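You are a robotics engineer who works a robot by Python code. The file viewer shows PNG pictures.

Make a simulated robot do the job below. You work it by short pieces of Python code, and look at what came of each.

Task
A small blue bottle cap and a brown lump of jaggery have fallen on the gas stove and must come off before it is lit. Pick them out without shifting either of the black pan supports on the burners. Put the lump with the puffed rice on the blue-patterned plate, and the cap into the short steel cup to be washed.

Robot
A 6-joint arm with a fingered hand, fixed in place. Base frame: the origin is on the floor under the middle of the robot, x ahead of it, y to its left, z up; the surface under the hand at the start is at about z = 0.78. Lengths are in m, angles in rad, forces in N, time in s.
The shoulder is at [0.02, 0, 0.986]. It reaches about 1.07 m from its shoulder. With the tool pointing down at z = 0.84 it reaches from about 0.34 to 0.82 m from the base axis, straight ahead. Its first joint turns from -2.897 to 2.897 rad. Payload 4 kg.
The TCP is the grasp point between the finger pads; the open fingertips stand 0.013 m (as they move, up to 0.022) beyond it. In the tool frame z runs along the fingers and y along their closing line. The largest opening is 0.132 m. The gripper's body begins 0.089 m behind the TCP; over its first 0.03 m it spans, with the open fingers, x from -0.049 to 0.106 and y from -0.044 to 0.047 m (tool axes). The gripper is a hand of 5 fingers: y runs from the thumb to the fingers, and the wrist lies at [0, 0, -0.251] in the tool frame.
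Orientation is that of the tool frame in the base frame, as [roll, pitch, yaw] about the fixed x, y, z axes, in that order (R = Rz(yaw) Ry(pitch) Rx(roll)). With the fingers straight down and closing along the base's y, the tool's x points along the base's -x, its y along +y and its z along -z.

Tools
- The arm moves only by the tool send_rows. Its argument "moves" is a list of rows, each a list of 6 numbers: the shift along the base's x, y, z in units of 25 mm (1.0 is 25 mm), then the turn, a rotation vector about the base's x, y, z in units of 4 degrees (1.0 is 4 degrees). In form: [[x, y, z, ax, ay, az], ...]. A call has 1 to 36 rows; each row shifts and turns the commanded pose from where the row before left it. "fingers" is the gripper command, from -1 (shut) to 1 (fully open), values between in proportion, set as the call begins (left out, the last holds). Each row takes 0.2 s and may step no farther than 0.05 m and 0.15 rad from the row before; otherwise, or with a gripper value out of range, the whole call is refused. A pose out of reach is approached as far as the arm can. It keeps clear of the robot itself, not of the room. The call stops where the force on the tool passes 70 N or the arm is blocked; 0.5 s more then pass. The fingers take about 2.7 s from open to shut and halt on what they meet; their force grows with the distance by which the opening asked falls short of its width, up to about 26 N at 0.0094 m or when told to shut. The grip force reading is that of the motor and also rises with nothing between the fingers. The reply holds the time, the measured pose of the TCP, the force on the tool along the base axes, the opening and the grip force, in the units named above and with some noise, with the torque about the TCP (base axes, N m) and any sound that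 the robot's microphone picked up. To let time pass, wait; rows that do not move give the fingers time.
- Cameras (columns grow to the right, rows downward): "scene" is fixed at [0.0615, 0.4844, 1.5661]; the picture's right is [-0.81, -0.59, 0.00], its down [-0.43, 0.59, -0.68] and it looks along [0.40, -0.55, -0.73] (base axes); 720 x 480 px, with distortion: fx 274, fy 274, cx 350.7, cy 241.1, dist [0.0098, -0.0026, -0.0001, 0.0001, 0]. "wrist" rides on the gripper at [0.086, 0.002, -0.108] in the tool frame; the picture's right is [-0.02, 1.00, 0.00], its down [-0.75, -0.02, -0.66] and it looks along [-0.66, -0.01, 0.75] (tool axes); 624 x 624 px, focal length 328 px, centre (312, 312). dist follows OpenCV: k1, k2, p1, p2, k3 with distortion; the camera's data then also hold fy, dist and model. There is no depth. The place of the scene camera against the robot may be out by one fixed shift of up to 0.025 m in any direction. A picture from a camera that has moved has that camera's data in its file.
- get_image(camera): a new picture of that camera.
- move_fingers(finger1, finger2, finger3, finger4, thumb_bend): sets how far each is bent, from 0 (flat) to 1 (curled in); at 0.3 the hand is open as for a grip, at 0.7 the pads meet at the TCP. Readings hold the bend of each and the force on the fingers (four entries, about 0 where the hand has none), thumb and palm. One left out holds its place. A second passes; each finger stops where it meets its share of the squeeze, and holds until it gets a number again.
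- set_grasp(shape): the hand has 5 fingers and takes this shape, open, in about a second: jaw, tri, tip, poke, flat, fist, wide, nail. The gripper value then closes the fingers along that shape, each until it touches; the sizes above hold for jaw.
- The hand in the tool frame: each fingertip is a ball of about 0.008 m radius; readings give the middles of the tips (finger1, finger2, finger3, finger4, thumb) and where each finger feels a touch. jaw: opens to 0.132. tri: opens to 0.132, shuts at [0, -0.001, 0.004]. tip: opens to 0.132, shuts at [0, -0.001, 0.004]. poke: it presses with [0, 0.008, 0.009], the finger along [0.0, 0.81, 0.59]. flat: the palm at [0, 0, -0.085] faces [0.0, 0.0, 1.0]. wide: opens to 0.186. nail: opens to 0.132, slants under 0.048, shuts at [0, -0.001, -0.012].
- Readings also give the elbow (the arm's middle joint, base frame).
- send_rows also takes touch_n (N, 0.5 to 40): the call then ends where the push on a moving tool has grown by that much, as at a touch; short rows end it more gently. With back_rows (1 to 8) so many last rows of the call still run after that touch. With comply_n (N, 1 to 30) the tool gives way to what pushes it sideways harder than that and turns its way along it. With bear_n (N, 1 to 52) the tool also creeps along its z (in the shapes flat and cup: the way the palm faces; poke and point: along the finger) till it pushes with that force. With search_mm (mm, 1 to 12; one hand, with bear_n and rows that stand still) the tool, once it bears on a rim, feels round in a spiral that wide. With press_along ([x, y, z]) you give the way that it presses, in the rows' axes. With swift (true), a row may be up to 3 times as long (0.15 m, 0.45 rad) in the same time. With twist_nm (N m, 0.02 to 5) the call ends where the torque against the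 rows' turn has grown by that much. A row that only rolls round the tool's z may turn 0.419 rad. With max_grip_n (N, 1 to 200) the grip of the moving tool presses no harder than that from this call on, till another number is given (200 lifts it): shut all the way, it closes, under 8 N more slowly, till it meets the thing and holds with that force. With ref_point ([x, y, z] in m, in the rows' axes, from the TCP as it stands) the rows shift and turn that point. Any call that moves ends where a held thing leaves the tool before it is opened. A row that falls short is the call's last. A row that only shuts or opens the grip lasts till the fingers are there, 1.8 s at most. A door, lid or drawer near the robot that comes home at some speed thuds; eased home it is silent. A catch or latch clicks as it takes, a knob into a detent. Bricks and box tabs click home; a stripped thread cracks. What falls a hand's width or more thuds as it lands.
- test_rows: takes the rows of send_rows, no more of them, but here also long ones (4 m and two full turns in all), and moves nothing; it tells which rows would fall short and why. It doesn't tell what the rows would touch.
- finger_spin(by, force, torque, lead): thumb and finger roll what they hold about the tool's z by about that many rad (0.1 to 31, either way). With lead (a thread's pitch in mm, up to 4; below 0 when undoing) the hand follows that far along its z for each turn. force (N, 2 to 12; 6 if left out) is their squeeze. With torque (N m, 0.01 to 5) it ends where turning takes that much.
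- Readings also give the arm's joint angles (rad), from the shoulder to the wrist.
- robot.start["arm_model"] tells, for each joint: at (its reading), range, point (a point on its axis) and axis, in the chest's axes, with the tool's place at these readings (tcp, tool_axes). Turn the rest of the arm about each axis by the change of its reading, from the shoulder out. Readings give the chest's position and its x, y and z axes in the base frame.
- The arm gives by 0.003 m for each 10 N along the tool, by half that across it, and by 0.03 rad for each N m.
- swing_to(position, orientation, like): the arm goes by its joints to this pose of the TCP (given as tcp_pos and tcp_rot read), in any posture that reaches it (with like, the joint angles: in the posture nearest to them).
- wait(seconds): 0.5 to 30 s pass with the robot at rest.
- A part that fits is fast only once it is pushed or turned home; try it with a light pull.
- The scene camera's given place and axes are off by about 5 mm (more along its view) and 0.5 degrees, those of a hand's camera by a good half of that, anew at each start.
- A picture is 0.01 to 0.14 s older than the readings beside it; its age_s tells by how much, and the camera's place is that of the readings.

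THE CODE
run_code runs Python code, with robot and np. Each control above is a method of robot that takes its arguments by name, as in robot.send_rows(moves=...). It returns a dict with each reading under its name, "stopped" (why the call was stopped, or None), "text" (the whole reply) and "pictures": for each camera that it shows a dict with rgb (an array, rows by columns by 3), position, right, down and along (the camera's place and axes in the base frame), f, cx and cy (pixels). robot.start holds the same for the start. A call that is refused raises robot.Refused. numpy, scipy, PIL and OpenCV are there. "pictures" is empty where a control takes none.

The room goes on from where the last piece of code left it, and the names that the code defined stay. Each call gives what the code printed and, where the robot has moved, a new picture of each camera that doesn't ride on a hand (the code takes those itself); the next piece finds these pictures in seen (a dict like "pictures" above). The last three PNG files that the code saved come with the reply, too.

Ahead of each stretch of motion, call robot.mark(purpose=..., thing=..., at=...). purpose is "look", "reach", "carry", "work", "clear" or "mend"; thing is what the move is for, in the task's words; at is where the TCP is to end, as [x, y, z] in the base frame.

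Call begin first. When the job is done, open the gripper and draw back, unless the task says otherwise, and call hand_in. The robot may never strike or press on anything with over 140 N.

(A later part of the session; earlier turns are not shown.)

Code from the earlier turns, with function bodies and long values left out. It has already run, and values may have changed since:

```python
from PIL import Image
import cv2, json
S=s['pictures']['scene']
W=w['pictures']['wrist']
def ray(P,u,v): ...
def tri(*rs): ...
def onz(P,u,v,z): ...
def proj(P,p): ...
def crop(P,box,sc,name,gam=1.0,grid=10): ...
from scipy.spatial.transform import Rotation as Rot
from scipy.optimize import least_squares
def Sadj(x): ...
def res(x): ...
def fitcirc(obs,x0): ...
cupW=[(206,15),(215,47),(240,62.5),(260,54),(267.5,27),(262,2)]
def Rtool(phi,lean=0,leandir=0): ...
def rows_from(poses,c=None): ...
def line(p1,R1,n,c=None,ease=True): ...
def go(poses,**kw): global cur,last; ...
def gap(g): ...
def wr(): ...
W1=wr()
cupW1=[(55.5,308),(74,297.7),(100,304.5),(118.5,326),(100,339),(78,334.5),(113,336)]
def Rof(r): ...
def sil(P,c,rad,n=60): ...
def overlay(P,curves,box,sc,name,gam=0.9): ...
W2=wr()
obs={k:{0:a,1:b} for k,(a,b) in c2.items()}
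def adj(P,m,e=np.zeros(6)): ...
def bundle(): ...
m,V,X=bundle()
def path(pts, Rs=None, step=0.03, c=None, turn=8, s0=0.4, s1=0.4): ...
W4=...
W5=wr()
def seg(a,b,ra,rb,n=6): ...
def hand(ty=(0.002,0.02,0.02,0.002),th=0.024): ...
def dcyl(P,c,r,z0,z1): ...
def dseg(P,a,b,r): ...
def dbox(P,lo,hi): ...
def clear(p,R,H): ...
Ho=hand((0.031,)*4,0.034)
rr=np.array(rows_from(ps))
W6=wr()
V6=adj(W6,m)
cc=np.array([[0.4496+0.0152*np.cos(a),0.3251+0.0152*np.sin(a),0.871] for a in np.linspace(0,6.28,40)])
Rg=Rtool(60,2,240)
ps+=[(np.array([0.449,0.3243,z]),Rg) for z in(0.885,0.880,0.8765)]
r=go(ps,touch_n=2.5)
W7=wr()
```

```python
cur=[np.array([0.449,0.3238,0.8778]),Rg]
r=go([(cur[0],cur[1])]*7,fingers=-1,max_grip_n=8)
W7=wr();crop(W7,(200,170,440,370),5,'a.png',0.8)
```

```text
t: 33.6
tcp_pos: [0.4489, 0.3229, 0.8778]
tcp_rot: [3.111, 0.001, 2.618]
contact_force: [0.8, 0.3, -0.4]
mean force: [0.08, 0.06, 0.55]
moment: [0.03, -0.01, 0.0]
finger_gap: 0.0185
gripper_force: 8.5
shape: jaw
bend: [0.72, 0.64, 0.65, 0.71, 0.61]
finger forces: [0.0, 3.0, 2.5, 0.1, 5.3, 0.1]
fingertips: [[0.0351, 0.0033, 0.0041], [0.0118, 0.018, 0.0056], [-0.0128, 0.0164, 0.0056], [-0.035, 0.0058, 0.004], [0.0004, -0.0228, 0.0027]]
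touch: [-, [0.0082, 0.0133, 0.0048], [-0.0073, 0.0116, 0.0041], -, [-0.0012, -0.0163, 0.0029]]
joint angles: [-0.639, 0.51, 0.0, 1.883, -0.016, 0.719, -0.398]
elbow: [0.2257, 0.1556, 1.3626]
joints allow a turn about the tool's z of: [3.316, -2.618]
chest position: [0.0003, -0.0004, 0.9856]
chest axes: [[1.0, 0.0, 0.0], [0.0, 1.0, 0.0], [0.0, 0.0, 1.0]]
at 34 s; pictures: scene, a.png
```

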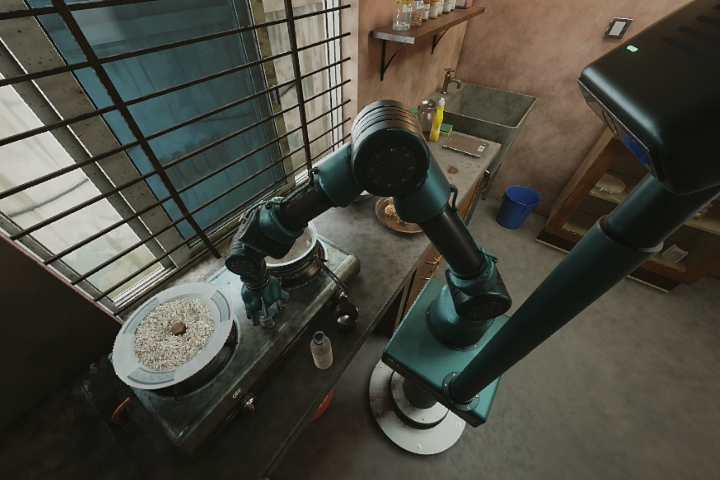

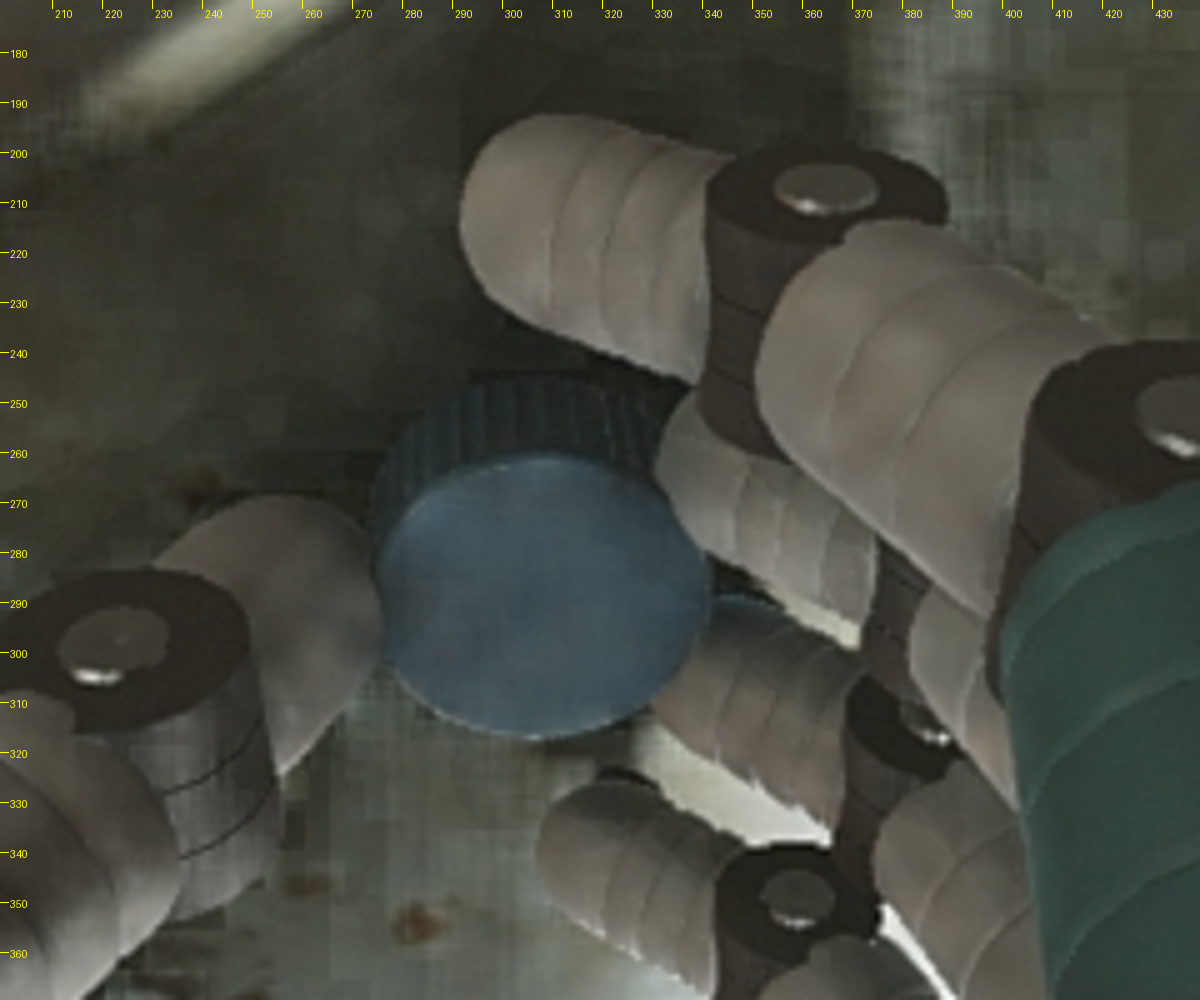

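```python
views=[W,W1,W2,W6]
obs['s1'][3]=(265,227.5);obs['s2'][3]=(275,246.5);obs['s3'][3]=(297,308.7);obs['s4'][3]=(279,301);obs['cap'][3]=(323,244)
def bundle(z0=0.8612):
    keys=list(obs);n=len(views)
    X0=np.array([tri(*[ray(views[i],*uv) for i,uv in obs[k].items()])[0] for k in keys])
    def f(x):
        m=x[:6];E=x[6:6+6*n].reshape(n,6);X=x[6+6*n:].reshape(-1,3);V=[adj(views[i],m,E[i]) for i in range(n)];r=[]
        for k,p in zip(keys,X):
            for i,uv in obs[k].items():r+=list((proj(V[i],p)-uv)/(0.5 if k[0] in 'stc' else 1.5))
        zs=np.array([p[2] for k,p in zip(keys,X) if k[0] in 'st']);r+=list((zs-zs.mean())/0.0004)+[(zs.mean()-z0)/0.001]
        return np.r_[r,m[:3]/[0.002,0.002,0.004],m[3:]/0.005,(E[:,:3]/0.0007).ravel(),(E[:,3:]/0.0015).ravel()]
    s=least_squares(f,np.r_[np.zeros(6+6*n),X0.ravel()],x_scale=0.001);x=s.x
    print('mount',x[:6].round(4),'cost',s.cost)
    return x[:6],[adj(views[i],x[:6],x[6+6*i:12+6*i]) for i in range(n)],dict(zip(keys,x[6+6*n:].reshape(-1,3)))
m,V,X=bundle()
for k in('cap','s1','rod1','rod2'):print(k,X[k].round(4))
print('cup',fitcirc([(V[0],cupW),(V[1],cupW1)],[.29,.19,.86,.035]))
V4,V5=adj(W4,m),adj(W5,m)
print('bottle top',tri(ray(V4,91,420),ray(V5,57,486),ray(V[0],349,0)))
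```

```text
mount [ 0.0015  0.001  -0.0043 -0.0034  0.0033  0.0007] cost 5.069882453023918
cap [0.4491 0.3248 0.8739]
s1 [0.4293 0.2985 0.8609]
rod1 [0.2943 0.1647 0.9353]
rod2 [0.2968 0.1762 0.9365]
cup (array([0.2869, 0.1877, 0.8429, 0.0357]), np.float64(0.0013))
bottle top (array([0.2721, 0.3103, 0.938 ]), [0.002, 0.0022, 0.0008])
at 34 s; pictures: none, as the robot has not moved
```

```python
from scipy.optimize import minimize
CUP=np.array([0.2869,0.1877]);RIM=0.843
def dists(p,R,H):
    P=H[:,:3]@R.T+p;r=H[:,3]
    D={'pot':dcyl(P,(0.555,0.156),0.112,0.86,0.972),'sup1':dcyl(P,(0.555,0.156),0.122,0.86,0.92),'plate':dcyl(P,(0.549,0.497),0.13,0.945,0.957),'sup2':dcyl(P,(0.549,0.497),0.122,0.86,0.945),
    'handle':np.minimum(dseg(P,(0.2968,0.1762,0.9365),(0.448,0.128,0.925),0.004),dseg(P,(0.2943,0.1647,0.9355),(0.448,0.122,0.925),0.004)),
    'bottle':np.minimum(dcyl(P,(0.273,0.311),0.029,0.78,0.905),dcyl(P,(0.273,0.311),0.018,0.78,0.941)),
    'cup':np.hypot(np.hypot(P[:,0]-CUP[0],P[:,1]-CUP[1])-0.035,np.maximum(P[:,2]-RIM,0))-0.001,
    'stove':dbox(P,(0.353,-0.03,0.78),(0.69,0.68,0.865)),'knob':dseg(P,(0.335,0.14,0.825),(0.36,0.14,0.825),0.022)}
    return {k:float((v-r).min()) for k,v in D.items()}
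capS=np.array([[0.009*np.cos(a),-0.001+0.009*np.sin(a),0.009,0.008] for a in np.arange(8)*np.pi/4])
Hc=np.vstack([hand((0.003,0.018,0.017,0.004),0.023),capS]);Hr=hand((0.026,)*4,0.030)
def Rv(phi,lx,ly):return Rtool(phi,np.hypot(lx,ly),np.degrees(np.arctan2(ly,lx)))
def reach(p,R):return np.linalg.norm(p-0.251*R[:,2]-[0.02,0,0.986])
def fin(x):
    R=Rv(*x[1:4]);return np.r_[CUP+x[4:6]/1000,x[0]/1000]-R@[0,-0.001,0.009],R
def cost(x):
    p,R=fin(x);a,b=dists(p,R,Hc),dists(p,R,Hr);d={k:1000*min(a[k],b[k]) for k in a}
    return 0.6*(x[0]-850)+sum(max(0,18-d[k])**2*0.15 for k in('handle','bottle','stove'))+max(0,5-d['cup'])**2*3+max(0,333-1000*reach(p,R))**2+0.05*(x[4]**2+x[5]**2)
for x0 in([865,60,-12,8,0,0],[865,75,-12,5,0,0],[865,50,-8,12,0,0]):
    s=minimize(cost,x0,method='Powell');p,R=fin(s.x);print(s.x.round(1),round(s.fun,1),p.round(4),round(reach(p,R),3),{k:round(1000*v) for k,v in dists(p,R,Hc).items()},{k:round(1000*v) for k,v in dists(p,R,Hr).items()})
```

```text
[ 8.599e+02  6.770e+01 -8.500e+00  3.800e+00 -2.600e+00  7.000e-01] 6.4 [0.2833 0.1899 0.8688] 0.333 {'pot': 116, 'sup1': 106, 'plate': 224, 'sup2': 232, 'handle': 17, 'bottle': 36, 'cup': 5, 'stove': 26, 'knob': 31} {'pot': 112, 'sup1': 102, 'plate': 216, 'sup2': 222, 'handle': 17, 'bottle': 25, 'cup': 8, 'stove': 18, 'knob': 44}
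[ 8.599e+02  6.740e+01 -8.500e+00  3.800e+00 -2.400e+00  8.000e-01] 6.4 [0.2836 0.19   0.8688] 0.333 {'pot': 116, 'sup1': 106, 'plate': 224, 'sup2': 232, 'handle': 17, 'bottle': 35, 'cup': 5, 'stove': 26, 'knob': 31} {'pot': 112, 'sup1': 102, 'plate': 215, 'sup2': 222, 'handle': 17, 'bottle': 25, 'cup': 8, 'stove': 18, 'knob': 44}
[859.4  46.5  -4.7   8.1  -4.1   2.3] 7.0 [0.2827 0.1919 0.8682] 0.357 {'pot': 108, 'sup1': 98, 'plate': 223, 'sup2': 229, 'handle': 17, 'bottle': 24, 'cup': 5, 'stove': 30, 'knob': 27} {'pot': 103, 'sup1': 93, 'plate': 220, 'sup2': 225, 'handle': 17, 'bottle': 18, 'cup': 7, 'stove': 17, 'knob': 32}
at 34 s; pictures: none, as the robot has not moved
```

```python
pF,RF=fin([860,60,-7,6,-2.5,1]);print(pF,reach(pF,RF),{k:round(1000*v) for k,v in dists(pF,RF,Hc).items()})
def chk(ps,H,c=None,sub=3):
    p0,R0=c or cur;out={}
    for p,R in ps:
        for s in np.arange(1,sub+1)/sub:
            q=p0+s*(p-p0);Q=Rot.from_rotvec(s*Rot.from_matrix(R@R0.T).as_rotvec()).as_matrix()@R0
            d=dists(q,Q,H);d['reach']=reach(q,Q)
            for k in d:out[k]=min(out.get(k,9),d[k])
        p0,R0=p,R
    return {k:round(1000*v,1) for k,v in out.items()}
res_=[]
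for dx in(-0.015,-0.02,-0.025,-0.03):
  for dy in(0.01,0.015,0.02,0.025,0.03):
    for zb in(0.915,0.9):
      A=np.array([pF[0]+dx,pF[1]+dy,0.965]);B=np.array([pF[0]+dx*0.8,pF[1]+dy*0.8,zb])
      c=chk([(B,RF),(pF,RF)],Hc,[A,RF],8);res_.append((min(c['handle'],c['bottle']),dx,dy,zb,c['handle'],c['bottle'],c['reach']))
for x in sorted(res_,reverse=True)[:14]:print(x)
```

```text
Traceback (most recent call last):
  File "code28", line 2, in <module>
    pF,RF=fin([860,60,-7,6,-2.5,1]);print(pF,reach(pF,RF),{k:round(1000*v) for k,v in dists(pF,RF,Hc).items()})
          ~~~^^^^^^^^^^^^^^^^^^^^^^
  File "code27", line 17, in fin
    R=Rv(*x[1:4]);return np.r_[CUP+x[4:6]/1000,x[0]/1000]-R@[0,-0.001,0.009],R
                                   ~~~~~~^~~~~
TypeError: unsupported operand type(s) for /: 'list' and 'int'
at 34 s; pictures: none, as the robot has not moved
```

```python
pF,RF=fin(np.array([860,60,-7,6,-2.5,1.]));print(pF,reach(pF,RF),{k:round(1000*v) for k,v in dists(pF,RF,Hc).items()})
def chk(ps,H,c=None,sub=3):
    p0,R0=c or cur;out={}
    for p,R in ps:
        for s in np.arange(1,sub+1)/sub:
            q=p0+s*(p-p0);Q=Rot.from_rotvec(s*Rot.from_matrix(R@R0.T).as_rotvec()).as_matrix()@R0
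            d=dists(q,Q,H);d['reach']=reach(q,Q)
            for k in d:out[k]=min(out.get(k,9),d[k])
        p0,R0=p,R
    return {k:round(1000*float(v),1) for k,v in out.items()}
res_=[]
for dx in(-0.015,-0.02,-0.025,-0.03):
  for dy in(0.01,0.015,0.02,0.025,0.03):
    for zb in(0.915,0.9):
      A=np.array([pF[0]+dx,pF[1]+dy,0.965]);B=np.array([pF[0]+dx*0.8,pF[1]+dy*0.8,zb])
      c=chk([(B,RF),(pF,RF)],Hc,[A,RF],8);res_.append((min(c['handle'],c['bottle']),dx,dy,zb,c['handle'],c['bottle'],c['reach']))
for x in sorted(res_,reverse=True)[:14]:print(x)
```

```text
[0.28380699 0.19050289 0.86885426] 0.34412758759196055 {'pot': 112, 'sup1': 102, 'plate': 222, 'sup2': 230, 'handle': 17, 'bottle': 30, 'cup': 5, 'stove': 27, 'knob': 29}
(14.7, -0.03, 0.03, 0.9, 14.7, 22.3, 344.1)
(14.4, -0.015, 0.03, 0.9, 14.4, 20.3, 344.1)
(13.9, -0.025, 0.03, 0.9, 13.9, 21.8, 344.1)
(13.8, -0.02, 0.03, 0.9, 13.8, 21.6, 344.1)
(13.7, -0.015, 0.03, 0.915, 13.7, 22.8, 344.1)
(13.7, -0.03, 0.03, 0.915, 13.7, 25.7, 344.1)
(13.0, -0.02, 0.03, 0.915, 13.0, 24.4, 344.1)
(13.0, -0.025, 0.03, 0.915, 13.0, 25.2, 344.1)
(10.5, -0.03, 0.025, 0.9, 10.5, 26.3, 344.1)
(10.1, -0.015, 0.025, 0.9, 10.1, 23.9, 344.1)
(9.5, -0.015, 0.025, 0.915, 9.5, 26.3, 344.1)
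(9.5, -0.025, 0.025, 0.9, 9.5, 25.8, 344.1)
(9.5, -0.03, 0.025, 0.915, 9.5, 28.3, 344.1)
(9.4, -0.02, 0.025, 0.9, 9.4, 25.5, 344.1)
at 34 s; pictures: none, as the robot has not moved
```

```python
A=np.array([pF[0]-0.020,pF[1]+0.036,0.945])
ps=path([[0.446,0.321,0.905],[0.42,0.303,0.955],[0.36,0.268,0.978],[0.295,0.238,0.975],A],[Rg,Rg,Rv(60,-3.5,2),Rv(60,-6,5),RF],step=0.026,turn=6)
print(len(ps),chk(ps,Hc));print(np.array([p for p,_ in ps]).round(3))
down=path([[pF[0]-0.018,pF[1]+0.032,0.91],[pF[0]-0.009,pF[1]+0.014,0.882],pF],step=0.014,c=[A,RF])
print(len(down),chk(down,Hc,[A,RF]))
t=robot.test_rows(moves=rows_from(ps+down))['text'];print(t)
c=chk(ps,Hc)
if 'every row is in reach' in t and min(c['handle'],c['bottle'],c['plate'])>12:
    robot.mark(purpose='carry',thing='blue bottle cap',at=[float(v) for v in pF])
    r=go(ps);W8=wr();r8=r;V8=adj(W8,m)
    cc=[proj(V8,[CUP[0]+0.0357*np.cos(a),CUP[1]+0.0357*np.sin(a),RIM]) for a in np.linspace(0,6.28,60)]
    hh=[proj(V8,np.array(a)*(1-s)+np.array(b)*s) for a,b in(((0.2968,0.1762,0.9365),(0.448,0.128,0.925)),((0.2943,0.1647,0.9355),(0.448,0.122,0.925))) for s in np.linspace(0,1,30)]
    overlay(V8,[cc,hh],(0,0,624,624),2,'w.png',0.65)
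```

```text
12 {'pot': 23.6, 'sup1': 36.7, 'plate': 22.4, 'sup2': 28.5, 'handle': 23.6, 'bottle': 26.8, 'cup': 84.1, 'stove': -1.1, 'knob': 114.2, 'reach': 390.0}
[[0.448 0.323 0.888]
 [0.444 0.32  0.913]
 [0.434 0.312 0.937]
 [0.42  0.303 0.955]
 [0.402 0.292 0.967]
 [0.379 0.279 0.975]
 [0.357 0.266 0.978]
 [0.333 0.255 0.977]
 [0.309 0.244 0.976]
 [0.288 0.235 0.973]
 [0.27  0.229 0.954]
 [0.264 0.227 0.945]]
8 {'pot': 112.3, 'sup1': 102.3, 'plate': 211.6, 'sup2': 220.2, 'handle': 17.4, 'bottle': 16.1, 'cup': 5.1, 'stove': 26.8, 'knob': 28.7, 'reach': 344.1}
every row is in reach
fingertips at the last pose, as now bent (base frame): [[0.255, 0.21, 0.859], [0.283, 0.211, 0.861], [0.303, 0.199, 0.865], [0.317, 0.178, 0.87], [0.272, 0.17, 0.868]]
t: 37.5
tcp_pos: [0.2621, 0.2263, 0.9452]
tcp_rot: [-3.11, 0.154, 2.622]
contact_force: [-0.3, 0.8, -0.1]
moment: [-0.01, 0.0, 0.01]
finger_gap: 0.0176
gripper_force: 7.7
shape: jaw
bend: [0.72, 0.65, 0.65, 0.71, 0.61]
finger forces: [0.0, 3.6, 2.7, 0.1, 5.7, 0.0]
fingertips: [[0.0351, 0.0033, 0.0041], [0.0118, 0.017, 0.0055], [-0.0123, 0.0164, 0.0047], [-0.035, 0.0058, 0.004], [-0.0001, -0.0239, 0.003]]
touch: [-, [0.0075, 0.0116, 0.0045], [-0.0076, 0.0102, 0.0044], -, [-0.0006, -0.0169, 0.0039]]
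joint angles: [-0.923, 0.059, 0.0, 2.374, 0.208, 0.707, -0.264]
elbow: [0.0633, 0.0544, 1.4381]
joints allow a turn about the tool's z of: [3.142, -2.618]
chest position: [0.0003, -0.0004, 0.9856]
chest axes: [[1.0, 0.0, 0.0], [0.0, 1.0, 0.0], [0.0, 0.0, 1.0]]
at 37 s; pictures: scene, w.png
```

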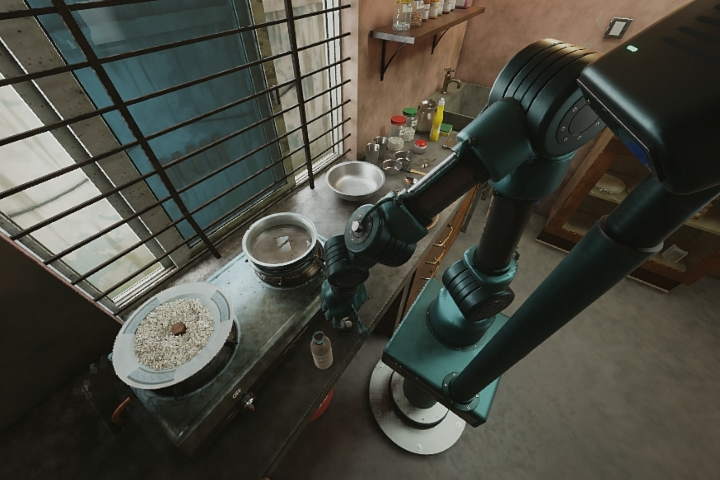

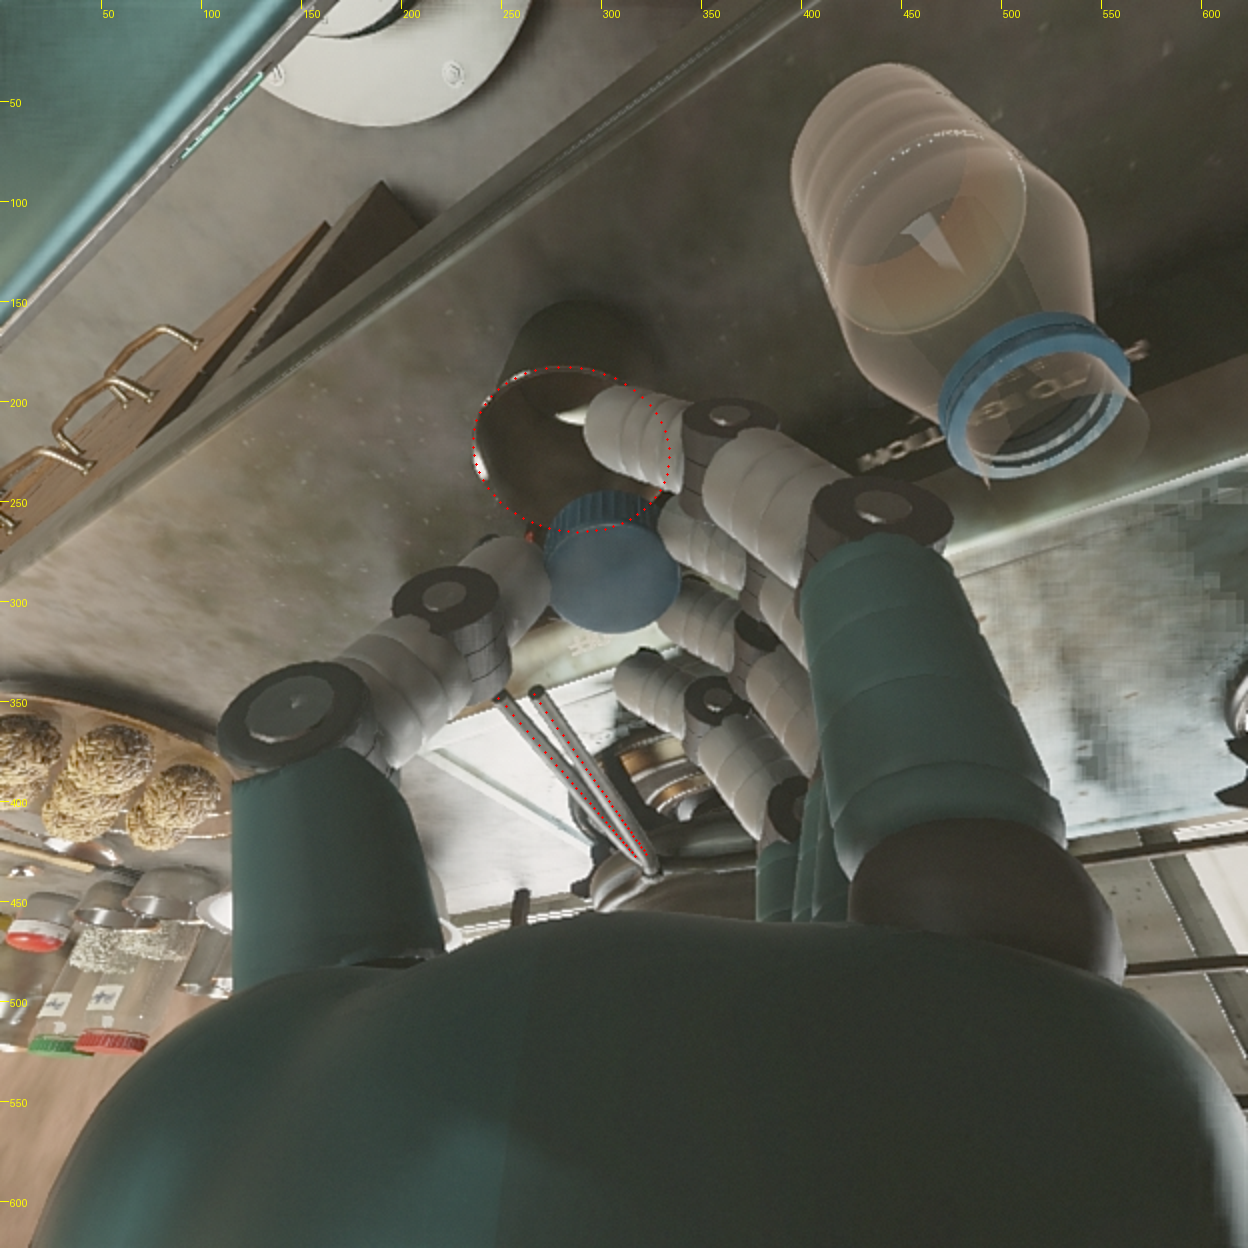

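```python
r=go(down);W9=wr();V9=adj(W9,m)
cc=[proj(V9,[CUP[0]+0.0357*np.cos(a),CUP[1]+0.0357*np.sin(a),RIM]) for a in np.linspace(0,6.28,60)]
overlay(V9,[cc],(0,0,624,624),2,'w.png',0.65)
print('cap centre',np.array(r['tcp_pos'])+Rof(r)@[0,-0.002,0.009])
```

```text
t: 39.3
tcp_pos: [0.2813, 0.1894, 0.8686]
tcp_rot: [-3.112, 0.152, 2.624]
contact_force: [0.3, -1.0, -0.5]
moment: [0.0, -0.03, -0.02]
finger_gap: 0.0175
gripper_force: 8.3
shape: jaw
bend: [0.72, 0.65, 0.65, 0.71, 0.61]
finger forces: [0.0, 3.7, 2.8, 0.0, 5.8, 0.0]
fingertips: [[0.0351, 0.0033, 0.0041], [0.0118, 0.017, 0.0055], [-0.0123, 0.0164, 0.0047], [-0.035, 0.0058, 0.004], [-0.0001, -0.0239, 0.003]]
touch: [-, [0.0075, 0.0116, 0.0049], [-0.0084, 0.0113, 0.0039], -, [-0.0017, -0.017, 0.0032]]
joint angles: [-0.792, 0.202, 0.0, 2.505, 0.171, 0.419, -0.328]
elbow: [0.1095, 0.0889, 1.4236]
joints allow a turn about the tool's z of: [3.316, -2.618]
chest position: [0.0003, -0.0004, 0.9856]
chest axes: [[1.0, 0.0, 0.0], [0.0, 1.0, 0.0], [0.0, 0.0, 1.0]]
cap centre [0.28135503 0.18676178 0.85976616]
at 39 s; pictures: scene, w.png
```

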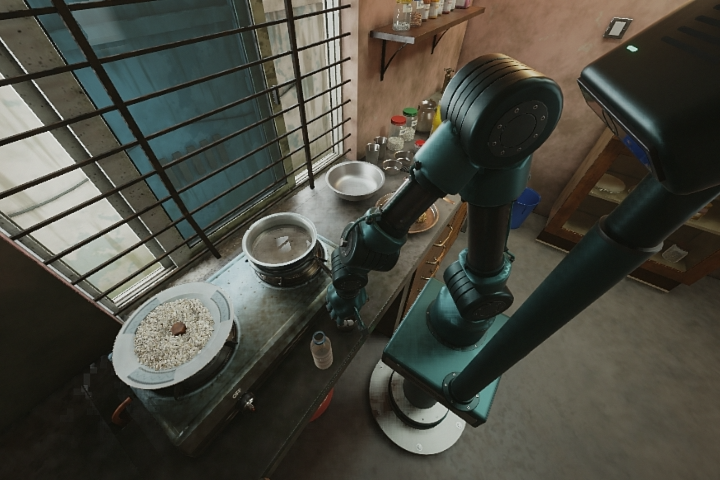

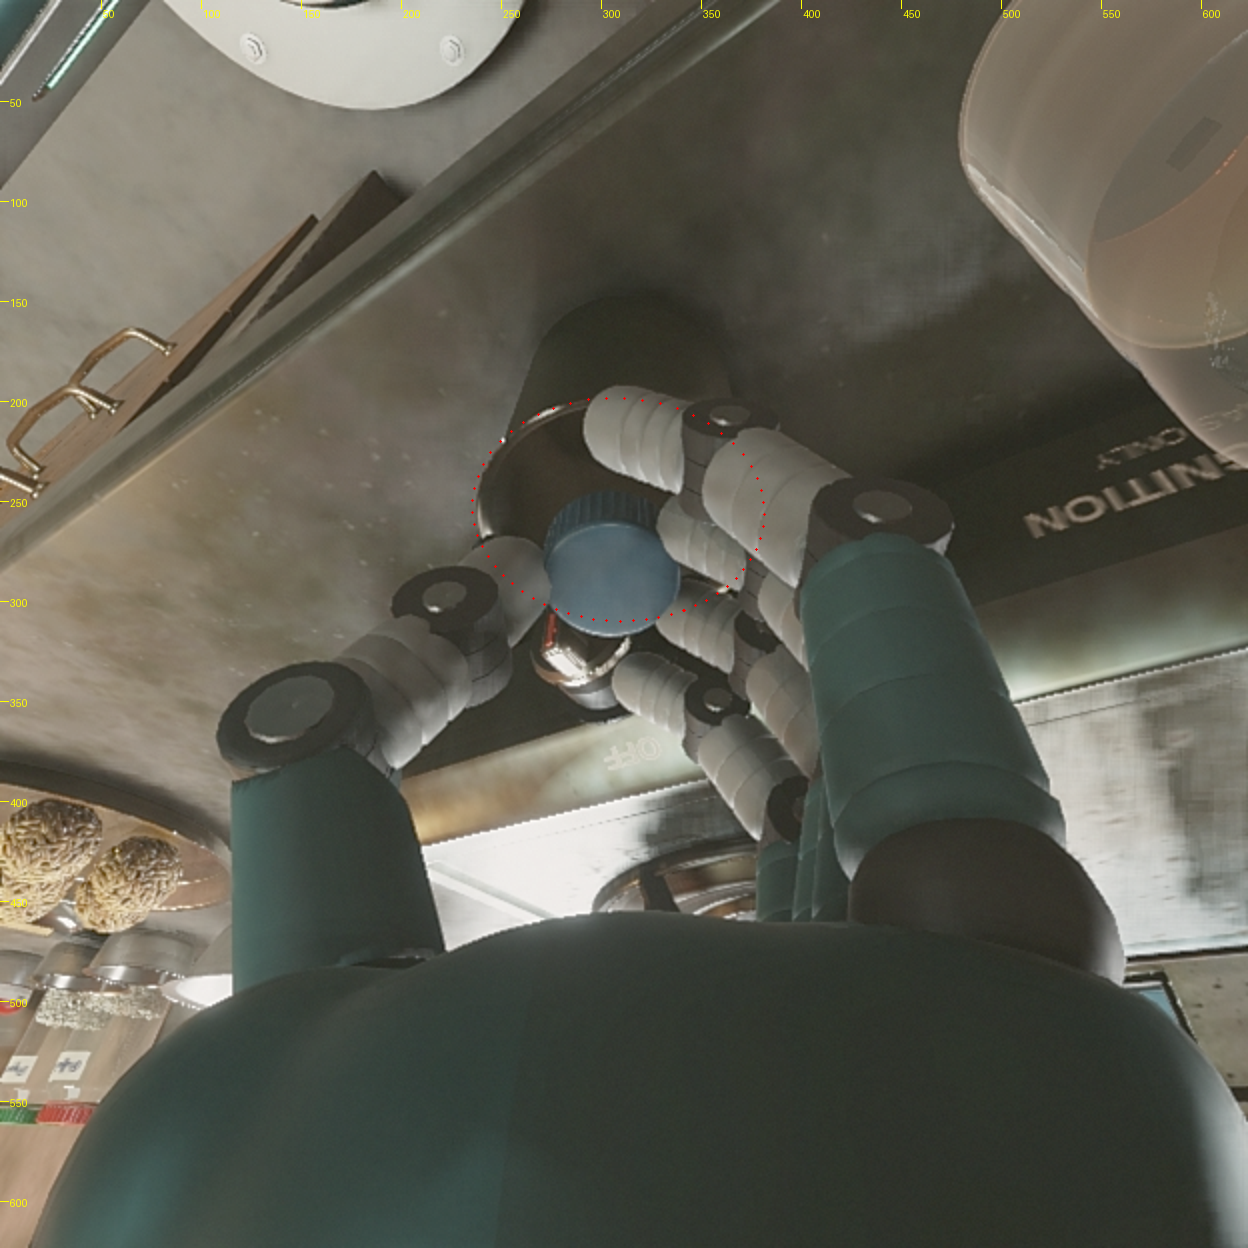

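```python
robot.mark(purpose='clear',thing='blue bottle cap',at=[0.29,0.23,1.06])
r=go([(cur[0],cur[1])],fingers=gap(0.039))
W10=wr();crop(W10,(200,120,440,370),5,'a.png',0.55)
res_=[]
for dx in(-0.012,-0.02,-0.028):
  for dy in(0.01,0.016,0.022,0.028):
    up=path([[pF[0]+dx*0.55,pF[1]+dy*0.45,0.885],[pF[0]+dx,pF[1]+dy,0.915],[pF[0]+dx,pF[1]+dy,0.965],[0.29,0.23,1.06]],[RF,RF,RF,Rtool(60)],step=0.022)
    c=chk(up,Hr);res_.append((min(c['handle'],c['bottle']),dx,dy,c['handle'],c['bottle'],c['reach']))
for x in sorted(res_,reverse=True)[:6]:print(x)
```

```text
t: 41.1
tcp_pos: [0.2814, 0.1897, 0.8688]
tcp_rot: [-3.112, 0.154, 2.624]
contact_force: [-0.4, -0.6, -0.7]
mean force: [0.1, -0.09, -0.06]
moment: [-0.03, -0.01, 0.01]
finger_gap: 0.0398
gripper_force: 0.1
shape: jaw
bend: [0.59, 0.58, 0.58, 0.58, 0.58]
finger forces: [0.0, 0.0, 0.0, 0.0, 0.1, 0.0]
fingertips: [[0.0347, 0.0267, 0.0054], [0.0122, 0.0277, 0.005], [-0.0117, 0.0277, 0.0048], [-0.0347, 0.0279, 0.0049], [0.0009, -0.0312, 0.0027]]
joint angles: [-0.794, 0.201, 0.0, 2.505, 0.173, 0.419, -0.328]
elbow: [0.109, 0.0921, 1.4236]
joints allow a turn about the tool's z of: [3.316, -2.618]
chest position: [0.0003, -0.0004, 0.9856]
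chest axes: [[1.0, 0.0, 0.0], [0.0, 1.0, 0.0], [0.0, 0.0, 1.0]]
(19.3, -0.012, 0.01, 19.8, 19.3, 344.7)
(18.7, -0.028, 0.016, 19.8, 18.7, 343.7)
(18.4, -0.02, 0.016, 19.9, 18.4, 344.4)
(18.1, -0.012, 0.016, 20.1, 18.1, 345.0)
(17.5, -0.02, 0.01, 17.5, 19.5, 344.2)
(17.4, -0.028, 0.022, 19.8, 17.4, 344.2)
at 41 s; pictures: scene, a.png
```

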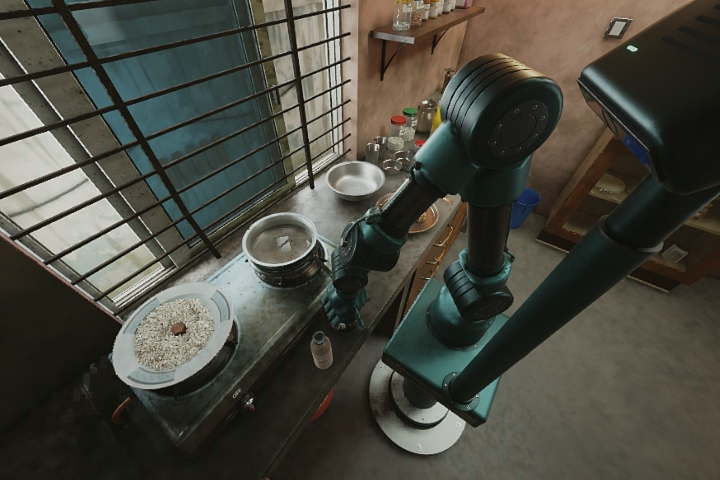

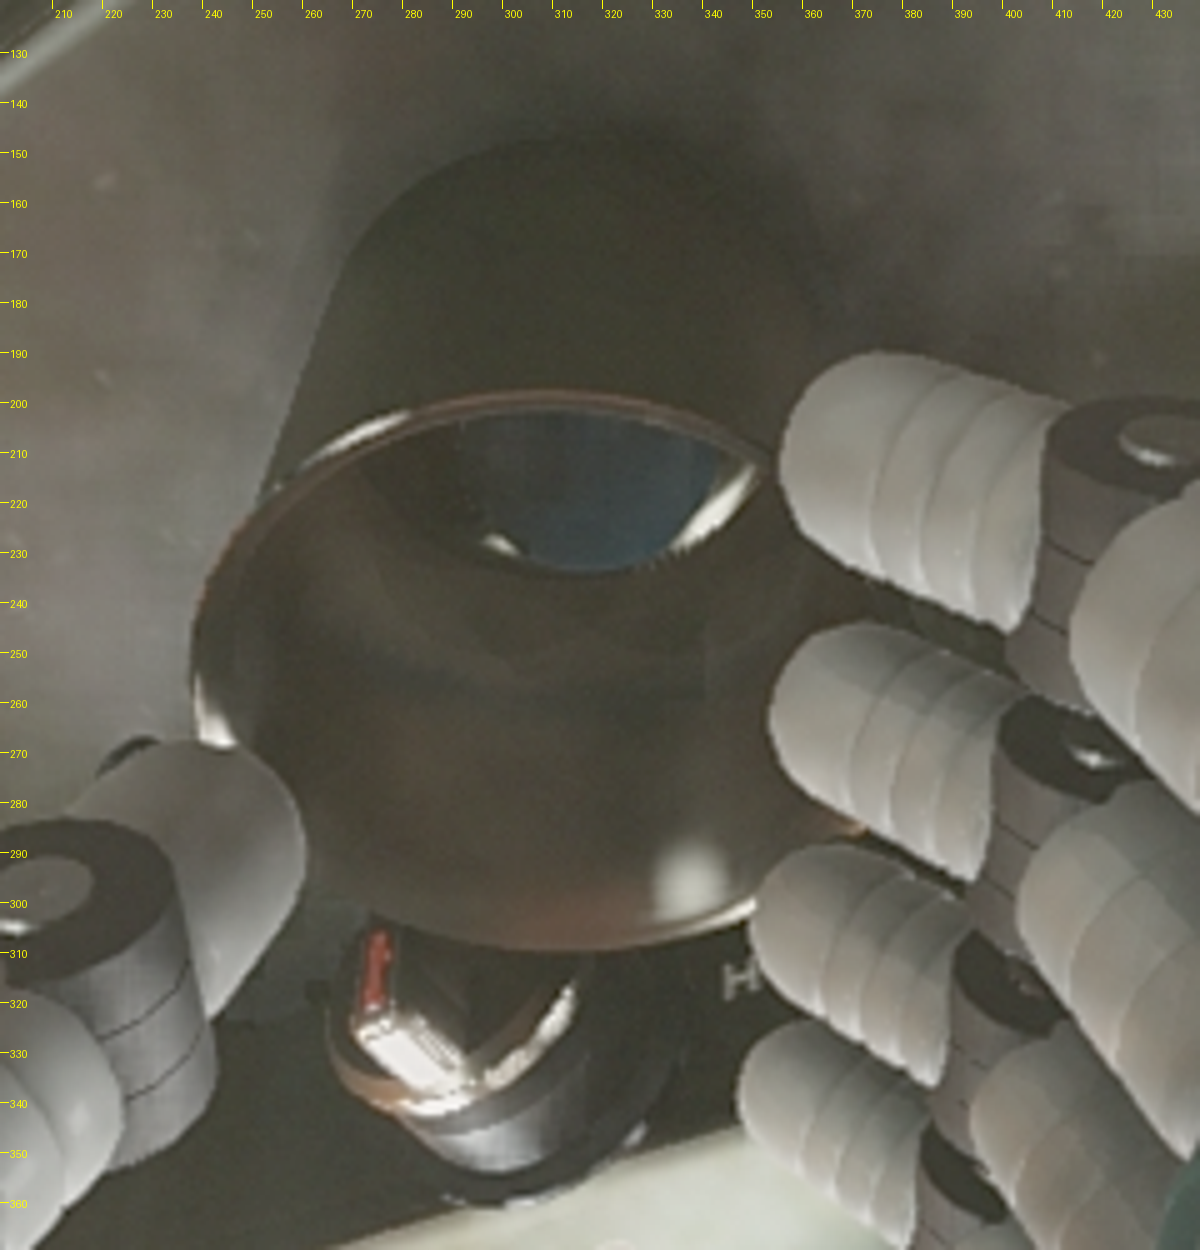

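```python
dx,dy=-0.016,0.014
up=path([[pF[0]+dx*0.55,pF[1]+dy*0.45,0.885],[pF[0]+dx,pF[1]+dy,0.915],[pF[0]+dx,pF[1]+dy,0.975]],step=0.02,s1=1.0)
print(chk(up,hand((0.028,)*4,0.031)))
up2=path([[0.285,0.212,1.05],[0.32,0.225,1.15]],[Rv(60,-4,3),Rtool(60)],step=0.022,c=[up[-1][0],up[-1][1]],s0=1.0)
t=robot.test_rows(moves=rows_from(up+up2))['text'];print(t)
if 'every row is in reach' in t:
    r=go(up)
    if not r['stopped']: r=go(up2,fingers=1)
W11=wr();S3=robot.get_image(camera='scene')['pictures']['scene']
crop(W11,(0,0,624,624),2,'w.png',0.7,50)
box=(100,190,380,440)
a=Image.fromarray(S['rgb']).crop(box).resize((840,750),Image.LANCZOS);b=Image.fromarray(S3['rgb']).crop(box).resize((840,750),Image.LANCZOS)
o=Image.new('RGB',(1680,750));o.paste(a,(0,0));o.paste(b,(840,0));o=o.point(lambda v:int(255*(v/255)**0.7));o.save('a.png')
d=np.abs(cv2.GaussianBlur(S3['rgb'].astype(float),(3,3),0)-cv2.GaussianBlur(S['rgb'].astype(float),(3,3),0)).max(2)
Image.fromarray(np.clip(d*5,0,255).astype(np.uint8)).crop(box).resize((840,750)).save('b.png')
```

```text
{'pot': 109.1, 'sup1': 99.1, 'plate': 213.0, 'sup2': 221.2, 'handle': 19.6, 'bottle': 17.8, 'cup': 9.6, 'stove': 16.8, 'knob': 42.4, 'reach': 344.5}
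every row is in reach
fingertips at the last pose, as now bent (base frame): [[0.303, 0.266, 1.145], [0.323, 0.255, 1.145], [0.344, 0.242, 1.145], [0.364, 0.231, 1.145], [0.304, 0.198, 1.147]]
t: 42.9
tcp_pos: [0.2667, 0.2058, 0.9756]
tcp_rot: [-3.112, 0.154, 2.624]
contact_force: [0.1, -0.8, -0.5]
moment: [-0.01, 0.01, 0.04]
finger_gap: 0.0388
gripper_force: 0.1
shape: jaw
bend: [0.59, 0.58, 0.58, 0.58, 0.58]
finger forces: [0.0, 0.0, 0.0, 0.0, 0.1, 0.1]
fingertips: [[0.0347, 0.0267, 0.0054], [0.0122, 0.0277, 0.005], [-0.0117, 0.0277, 0.0048], [-0.0347, 0.0279, 0.0049], [-0.0002, -0.0299, 0.0032]]
joint angles: [-0.874, -0.017, 0.0, 2.356, 0.225, 0.792, -0.337]
elbow: [0.0421, 0.0252, 1.4412]
joints allow a turn about the tool's z of: [3.316, -2.618]
chest position: [0.0003, -0.0004, 0.9856]
chest axes: [[1.0, 0.0, 0.0], [0.0, 1.0, 0.0], [0.0, 0.0, 1.0]]
t: 45.2
tcp_pos: [0.3202, 0.2249, 1.1496]
tcp_rot: [-3.141, 0.003, 2.623]
contact_force: [-0.1, -0.4, 0.1]
moment: [-0.03, 0.02, -0.03]
finger_gap: 0.1323
gripper_force: 0.1
shape: jaw
bend: [0.3, 0.3, 0.3, 0.3, 0.28]
finger forces: [0.0, 0.0, 0.0, 0.0, 0.0, 0.0]
fingertips: [[0.0336, 0.0734, 0.0049], [0.0124, 0.074, 0.0049], [-0.0118, 0.0747, 0.0061], [-0.0356, 0.0735, 0.0061], [0.001, -0.0771, 0.0025]]
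joint angles: [-0.649, -0.052, 0.0, 1.848, 0.014, 1.344, -0.417]
elbow: [0.0327, 0.0105, 1.4409]
joints allow a turn about the tool's z of: [3.316, -2.618]
chest position: [0.0003, -0.0004, 0.9856]
chest axes: [[1.0, 0.0, 0.0], [0.0, 1.0, 0.0], [0.0, 0.0, 1.0]]
at 45 s; pictures: scene, w.png, a.png, b.png
```

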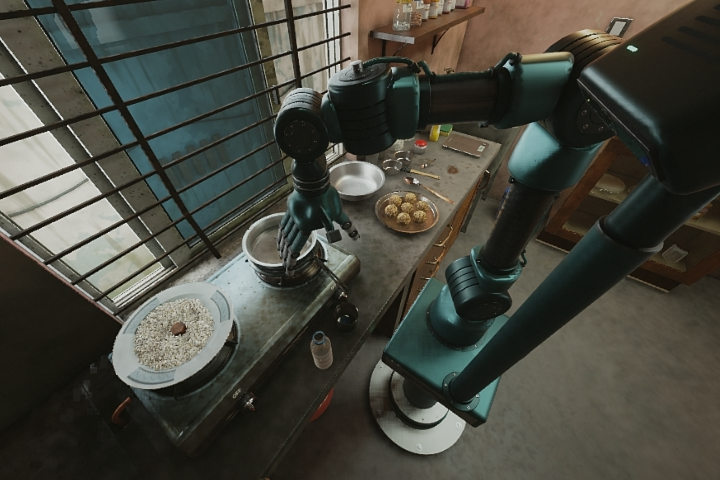

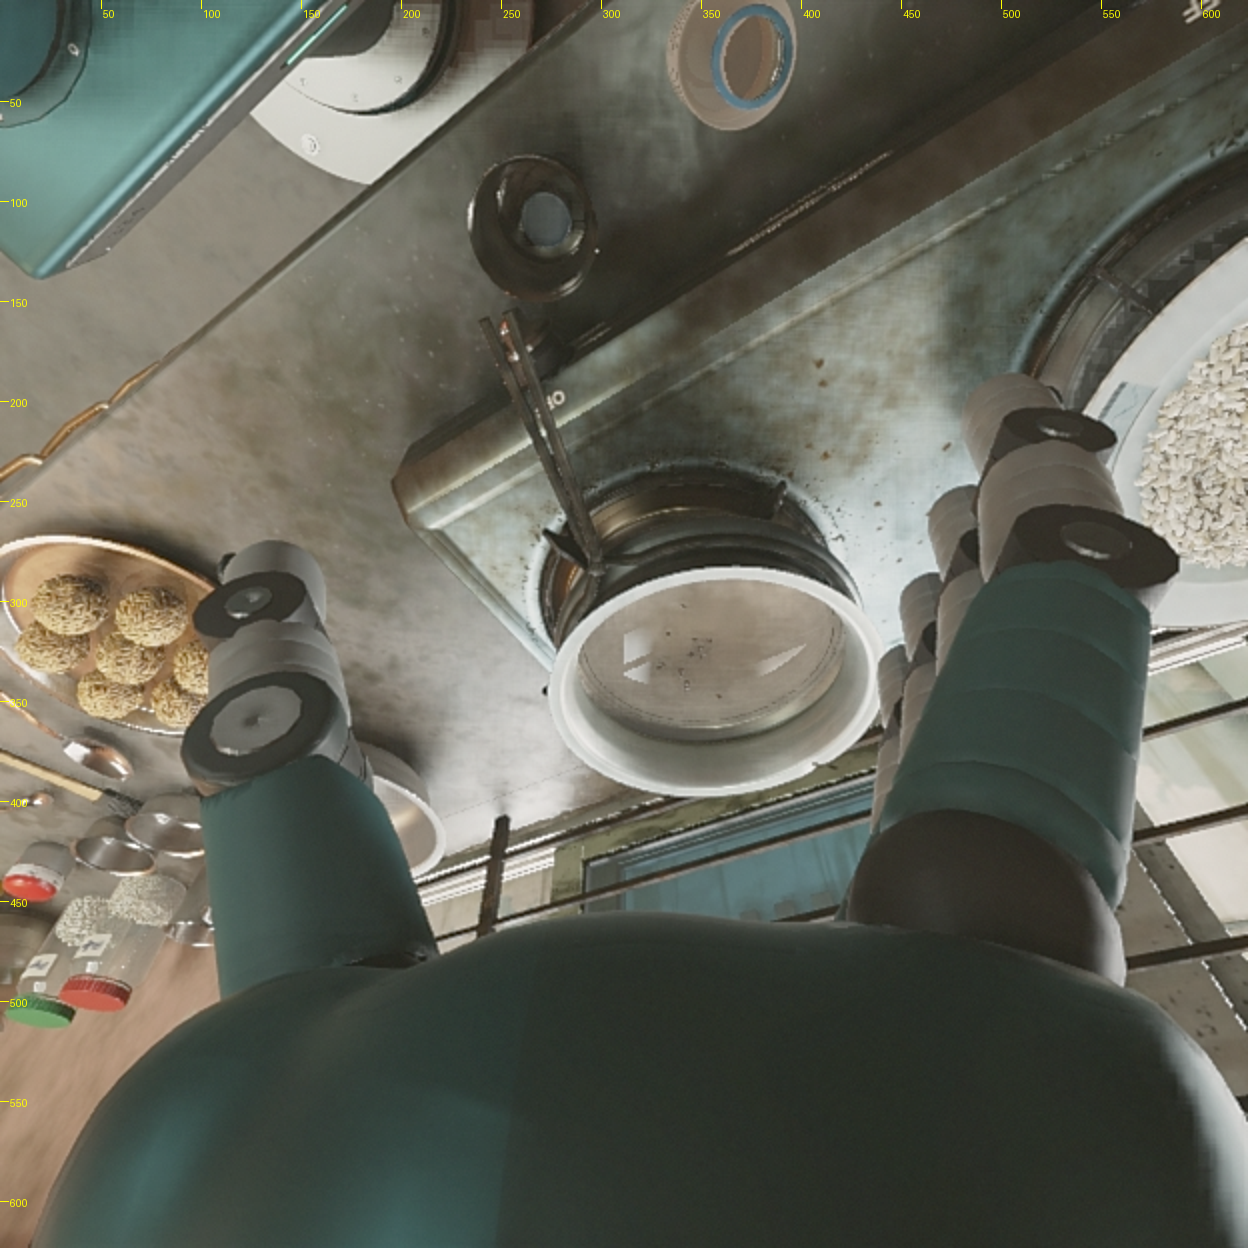

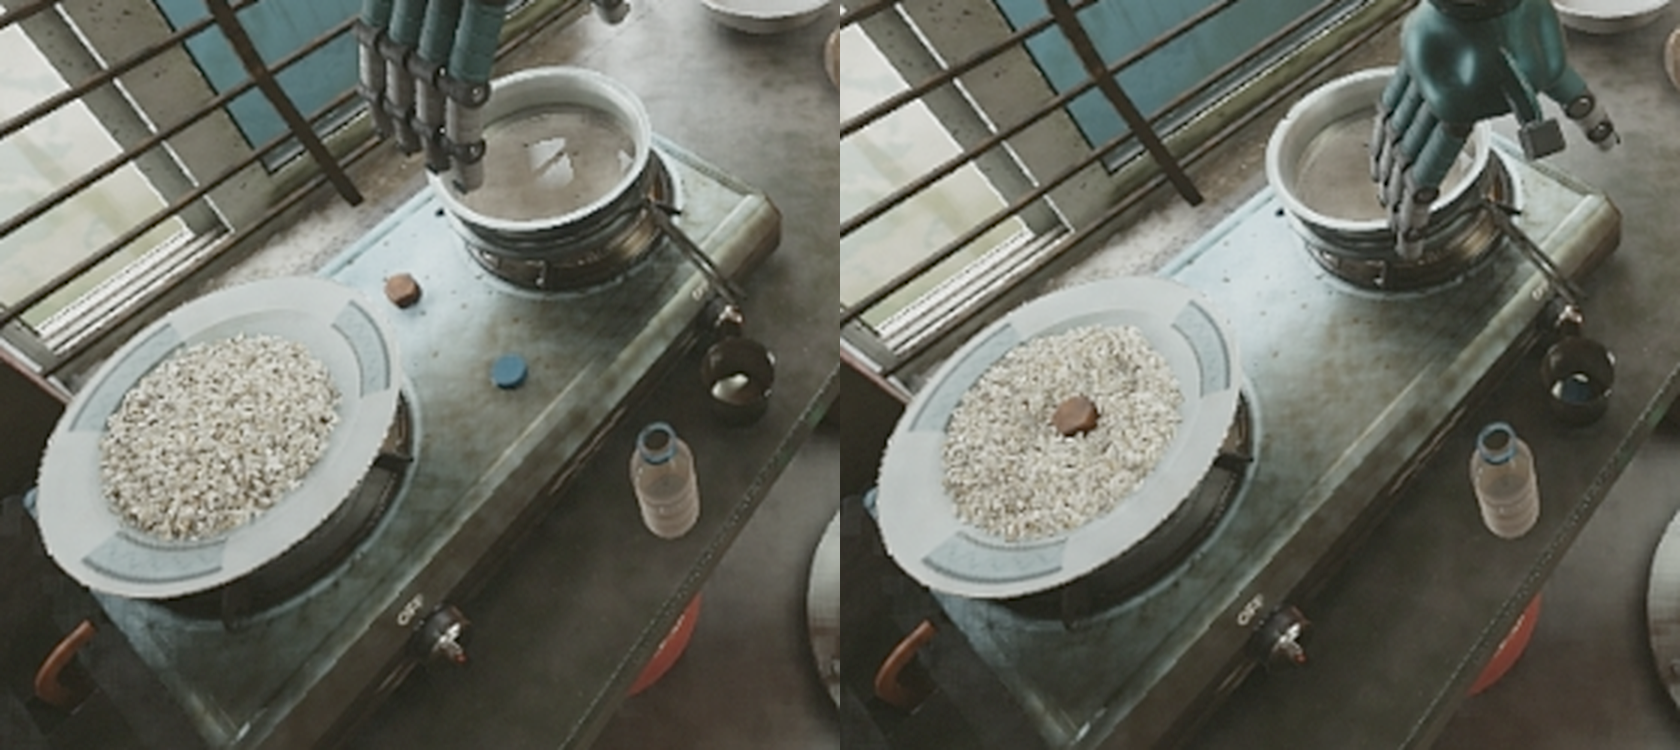

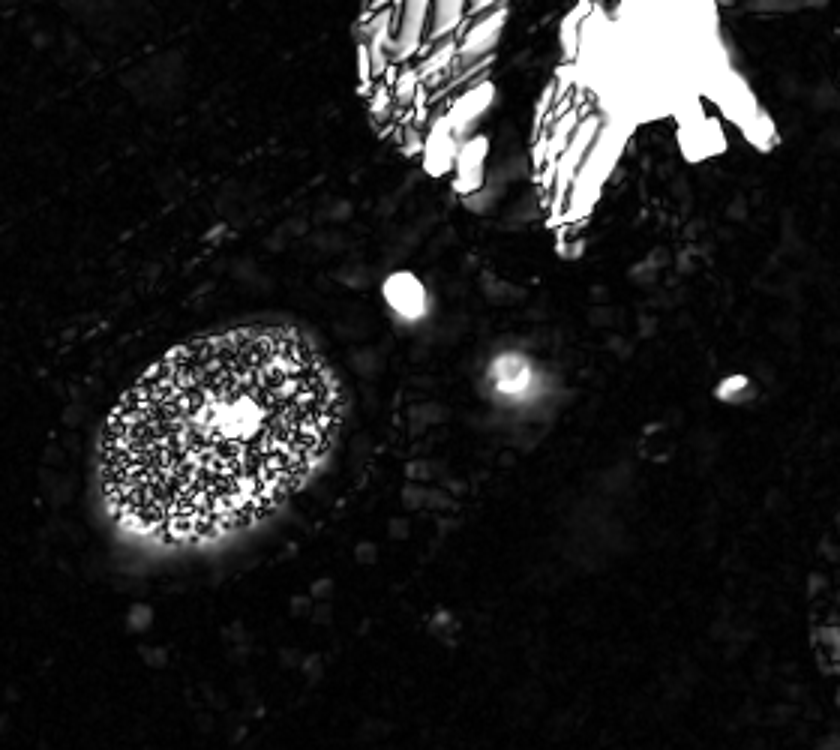

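Request:
hand_in()

```text
Handed in.
```

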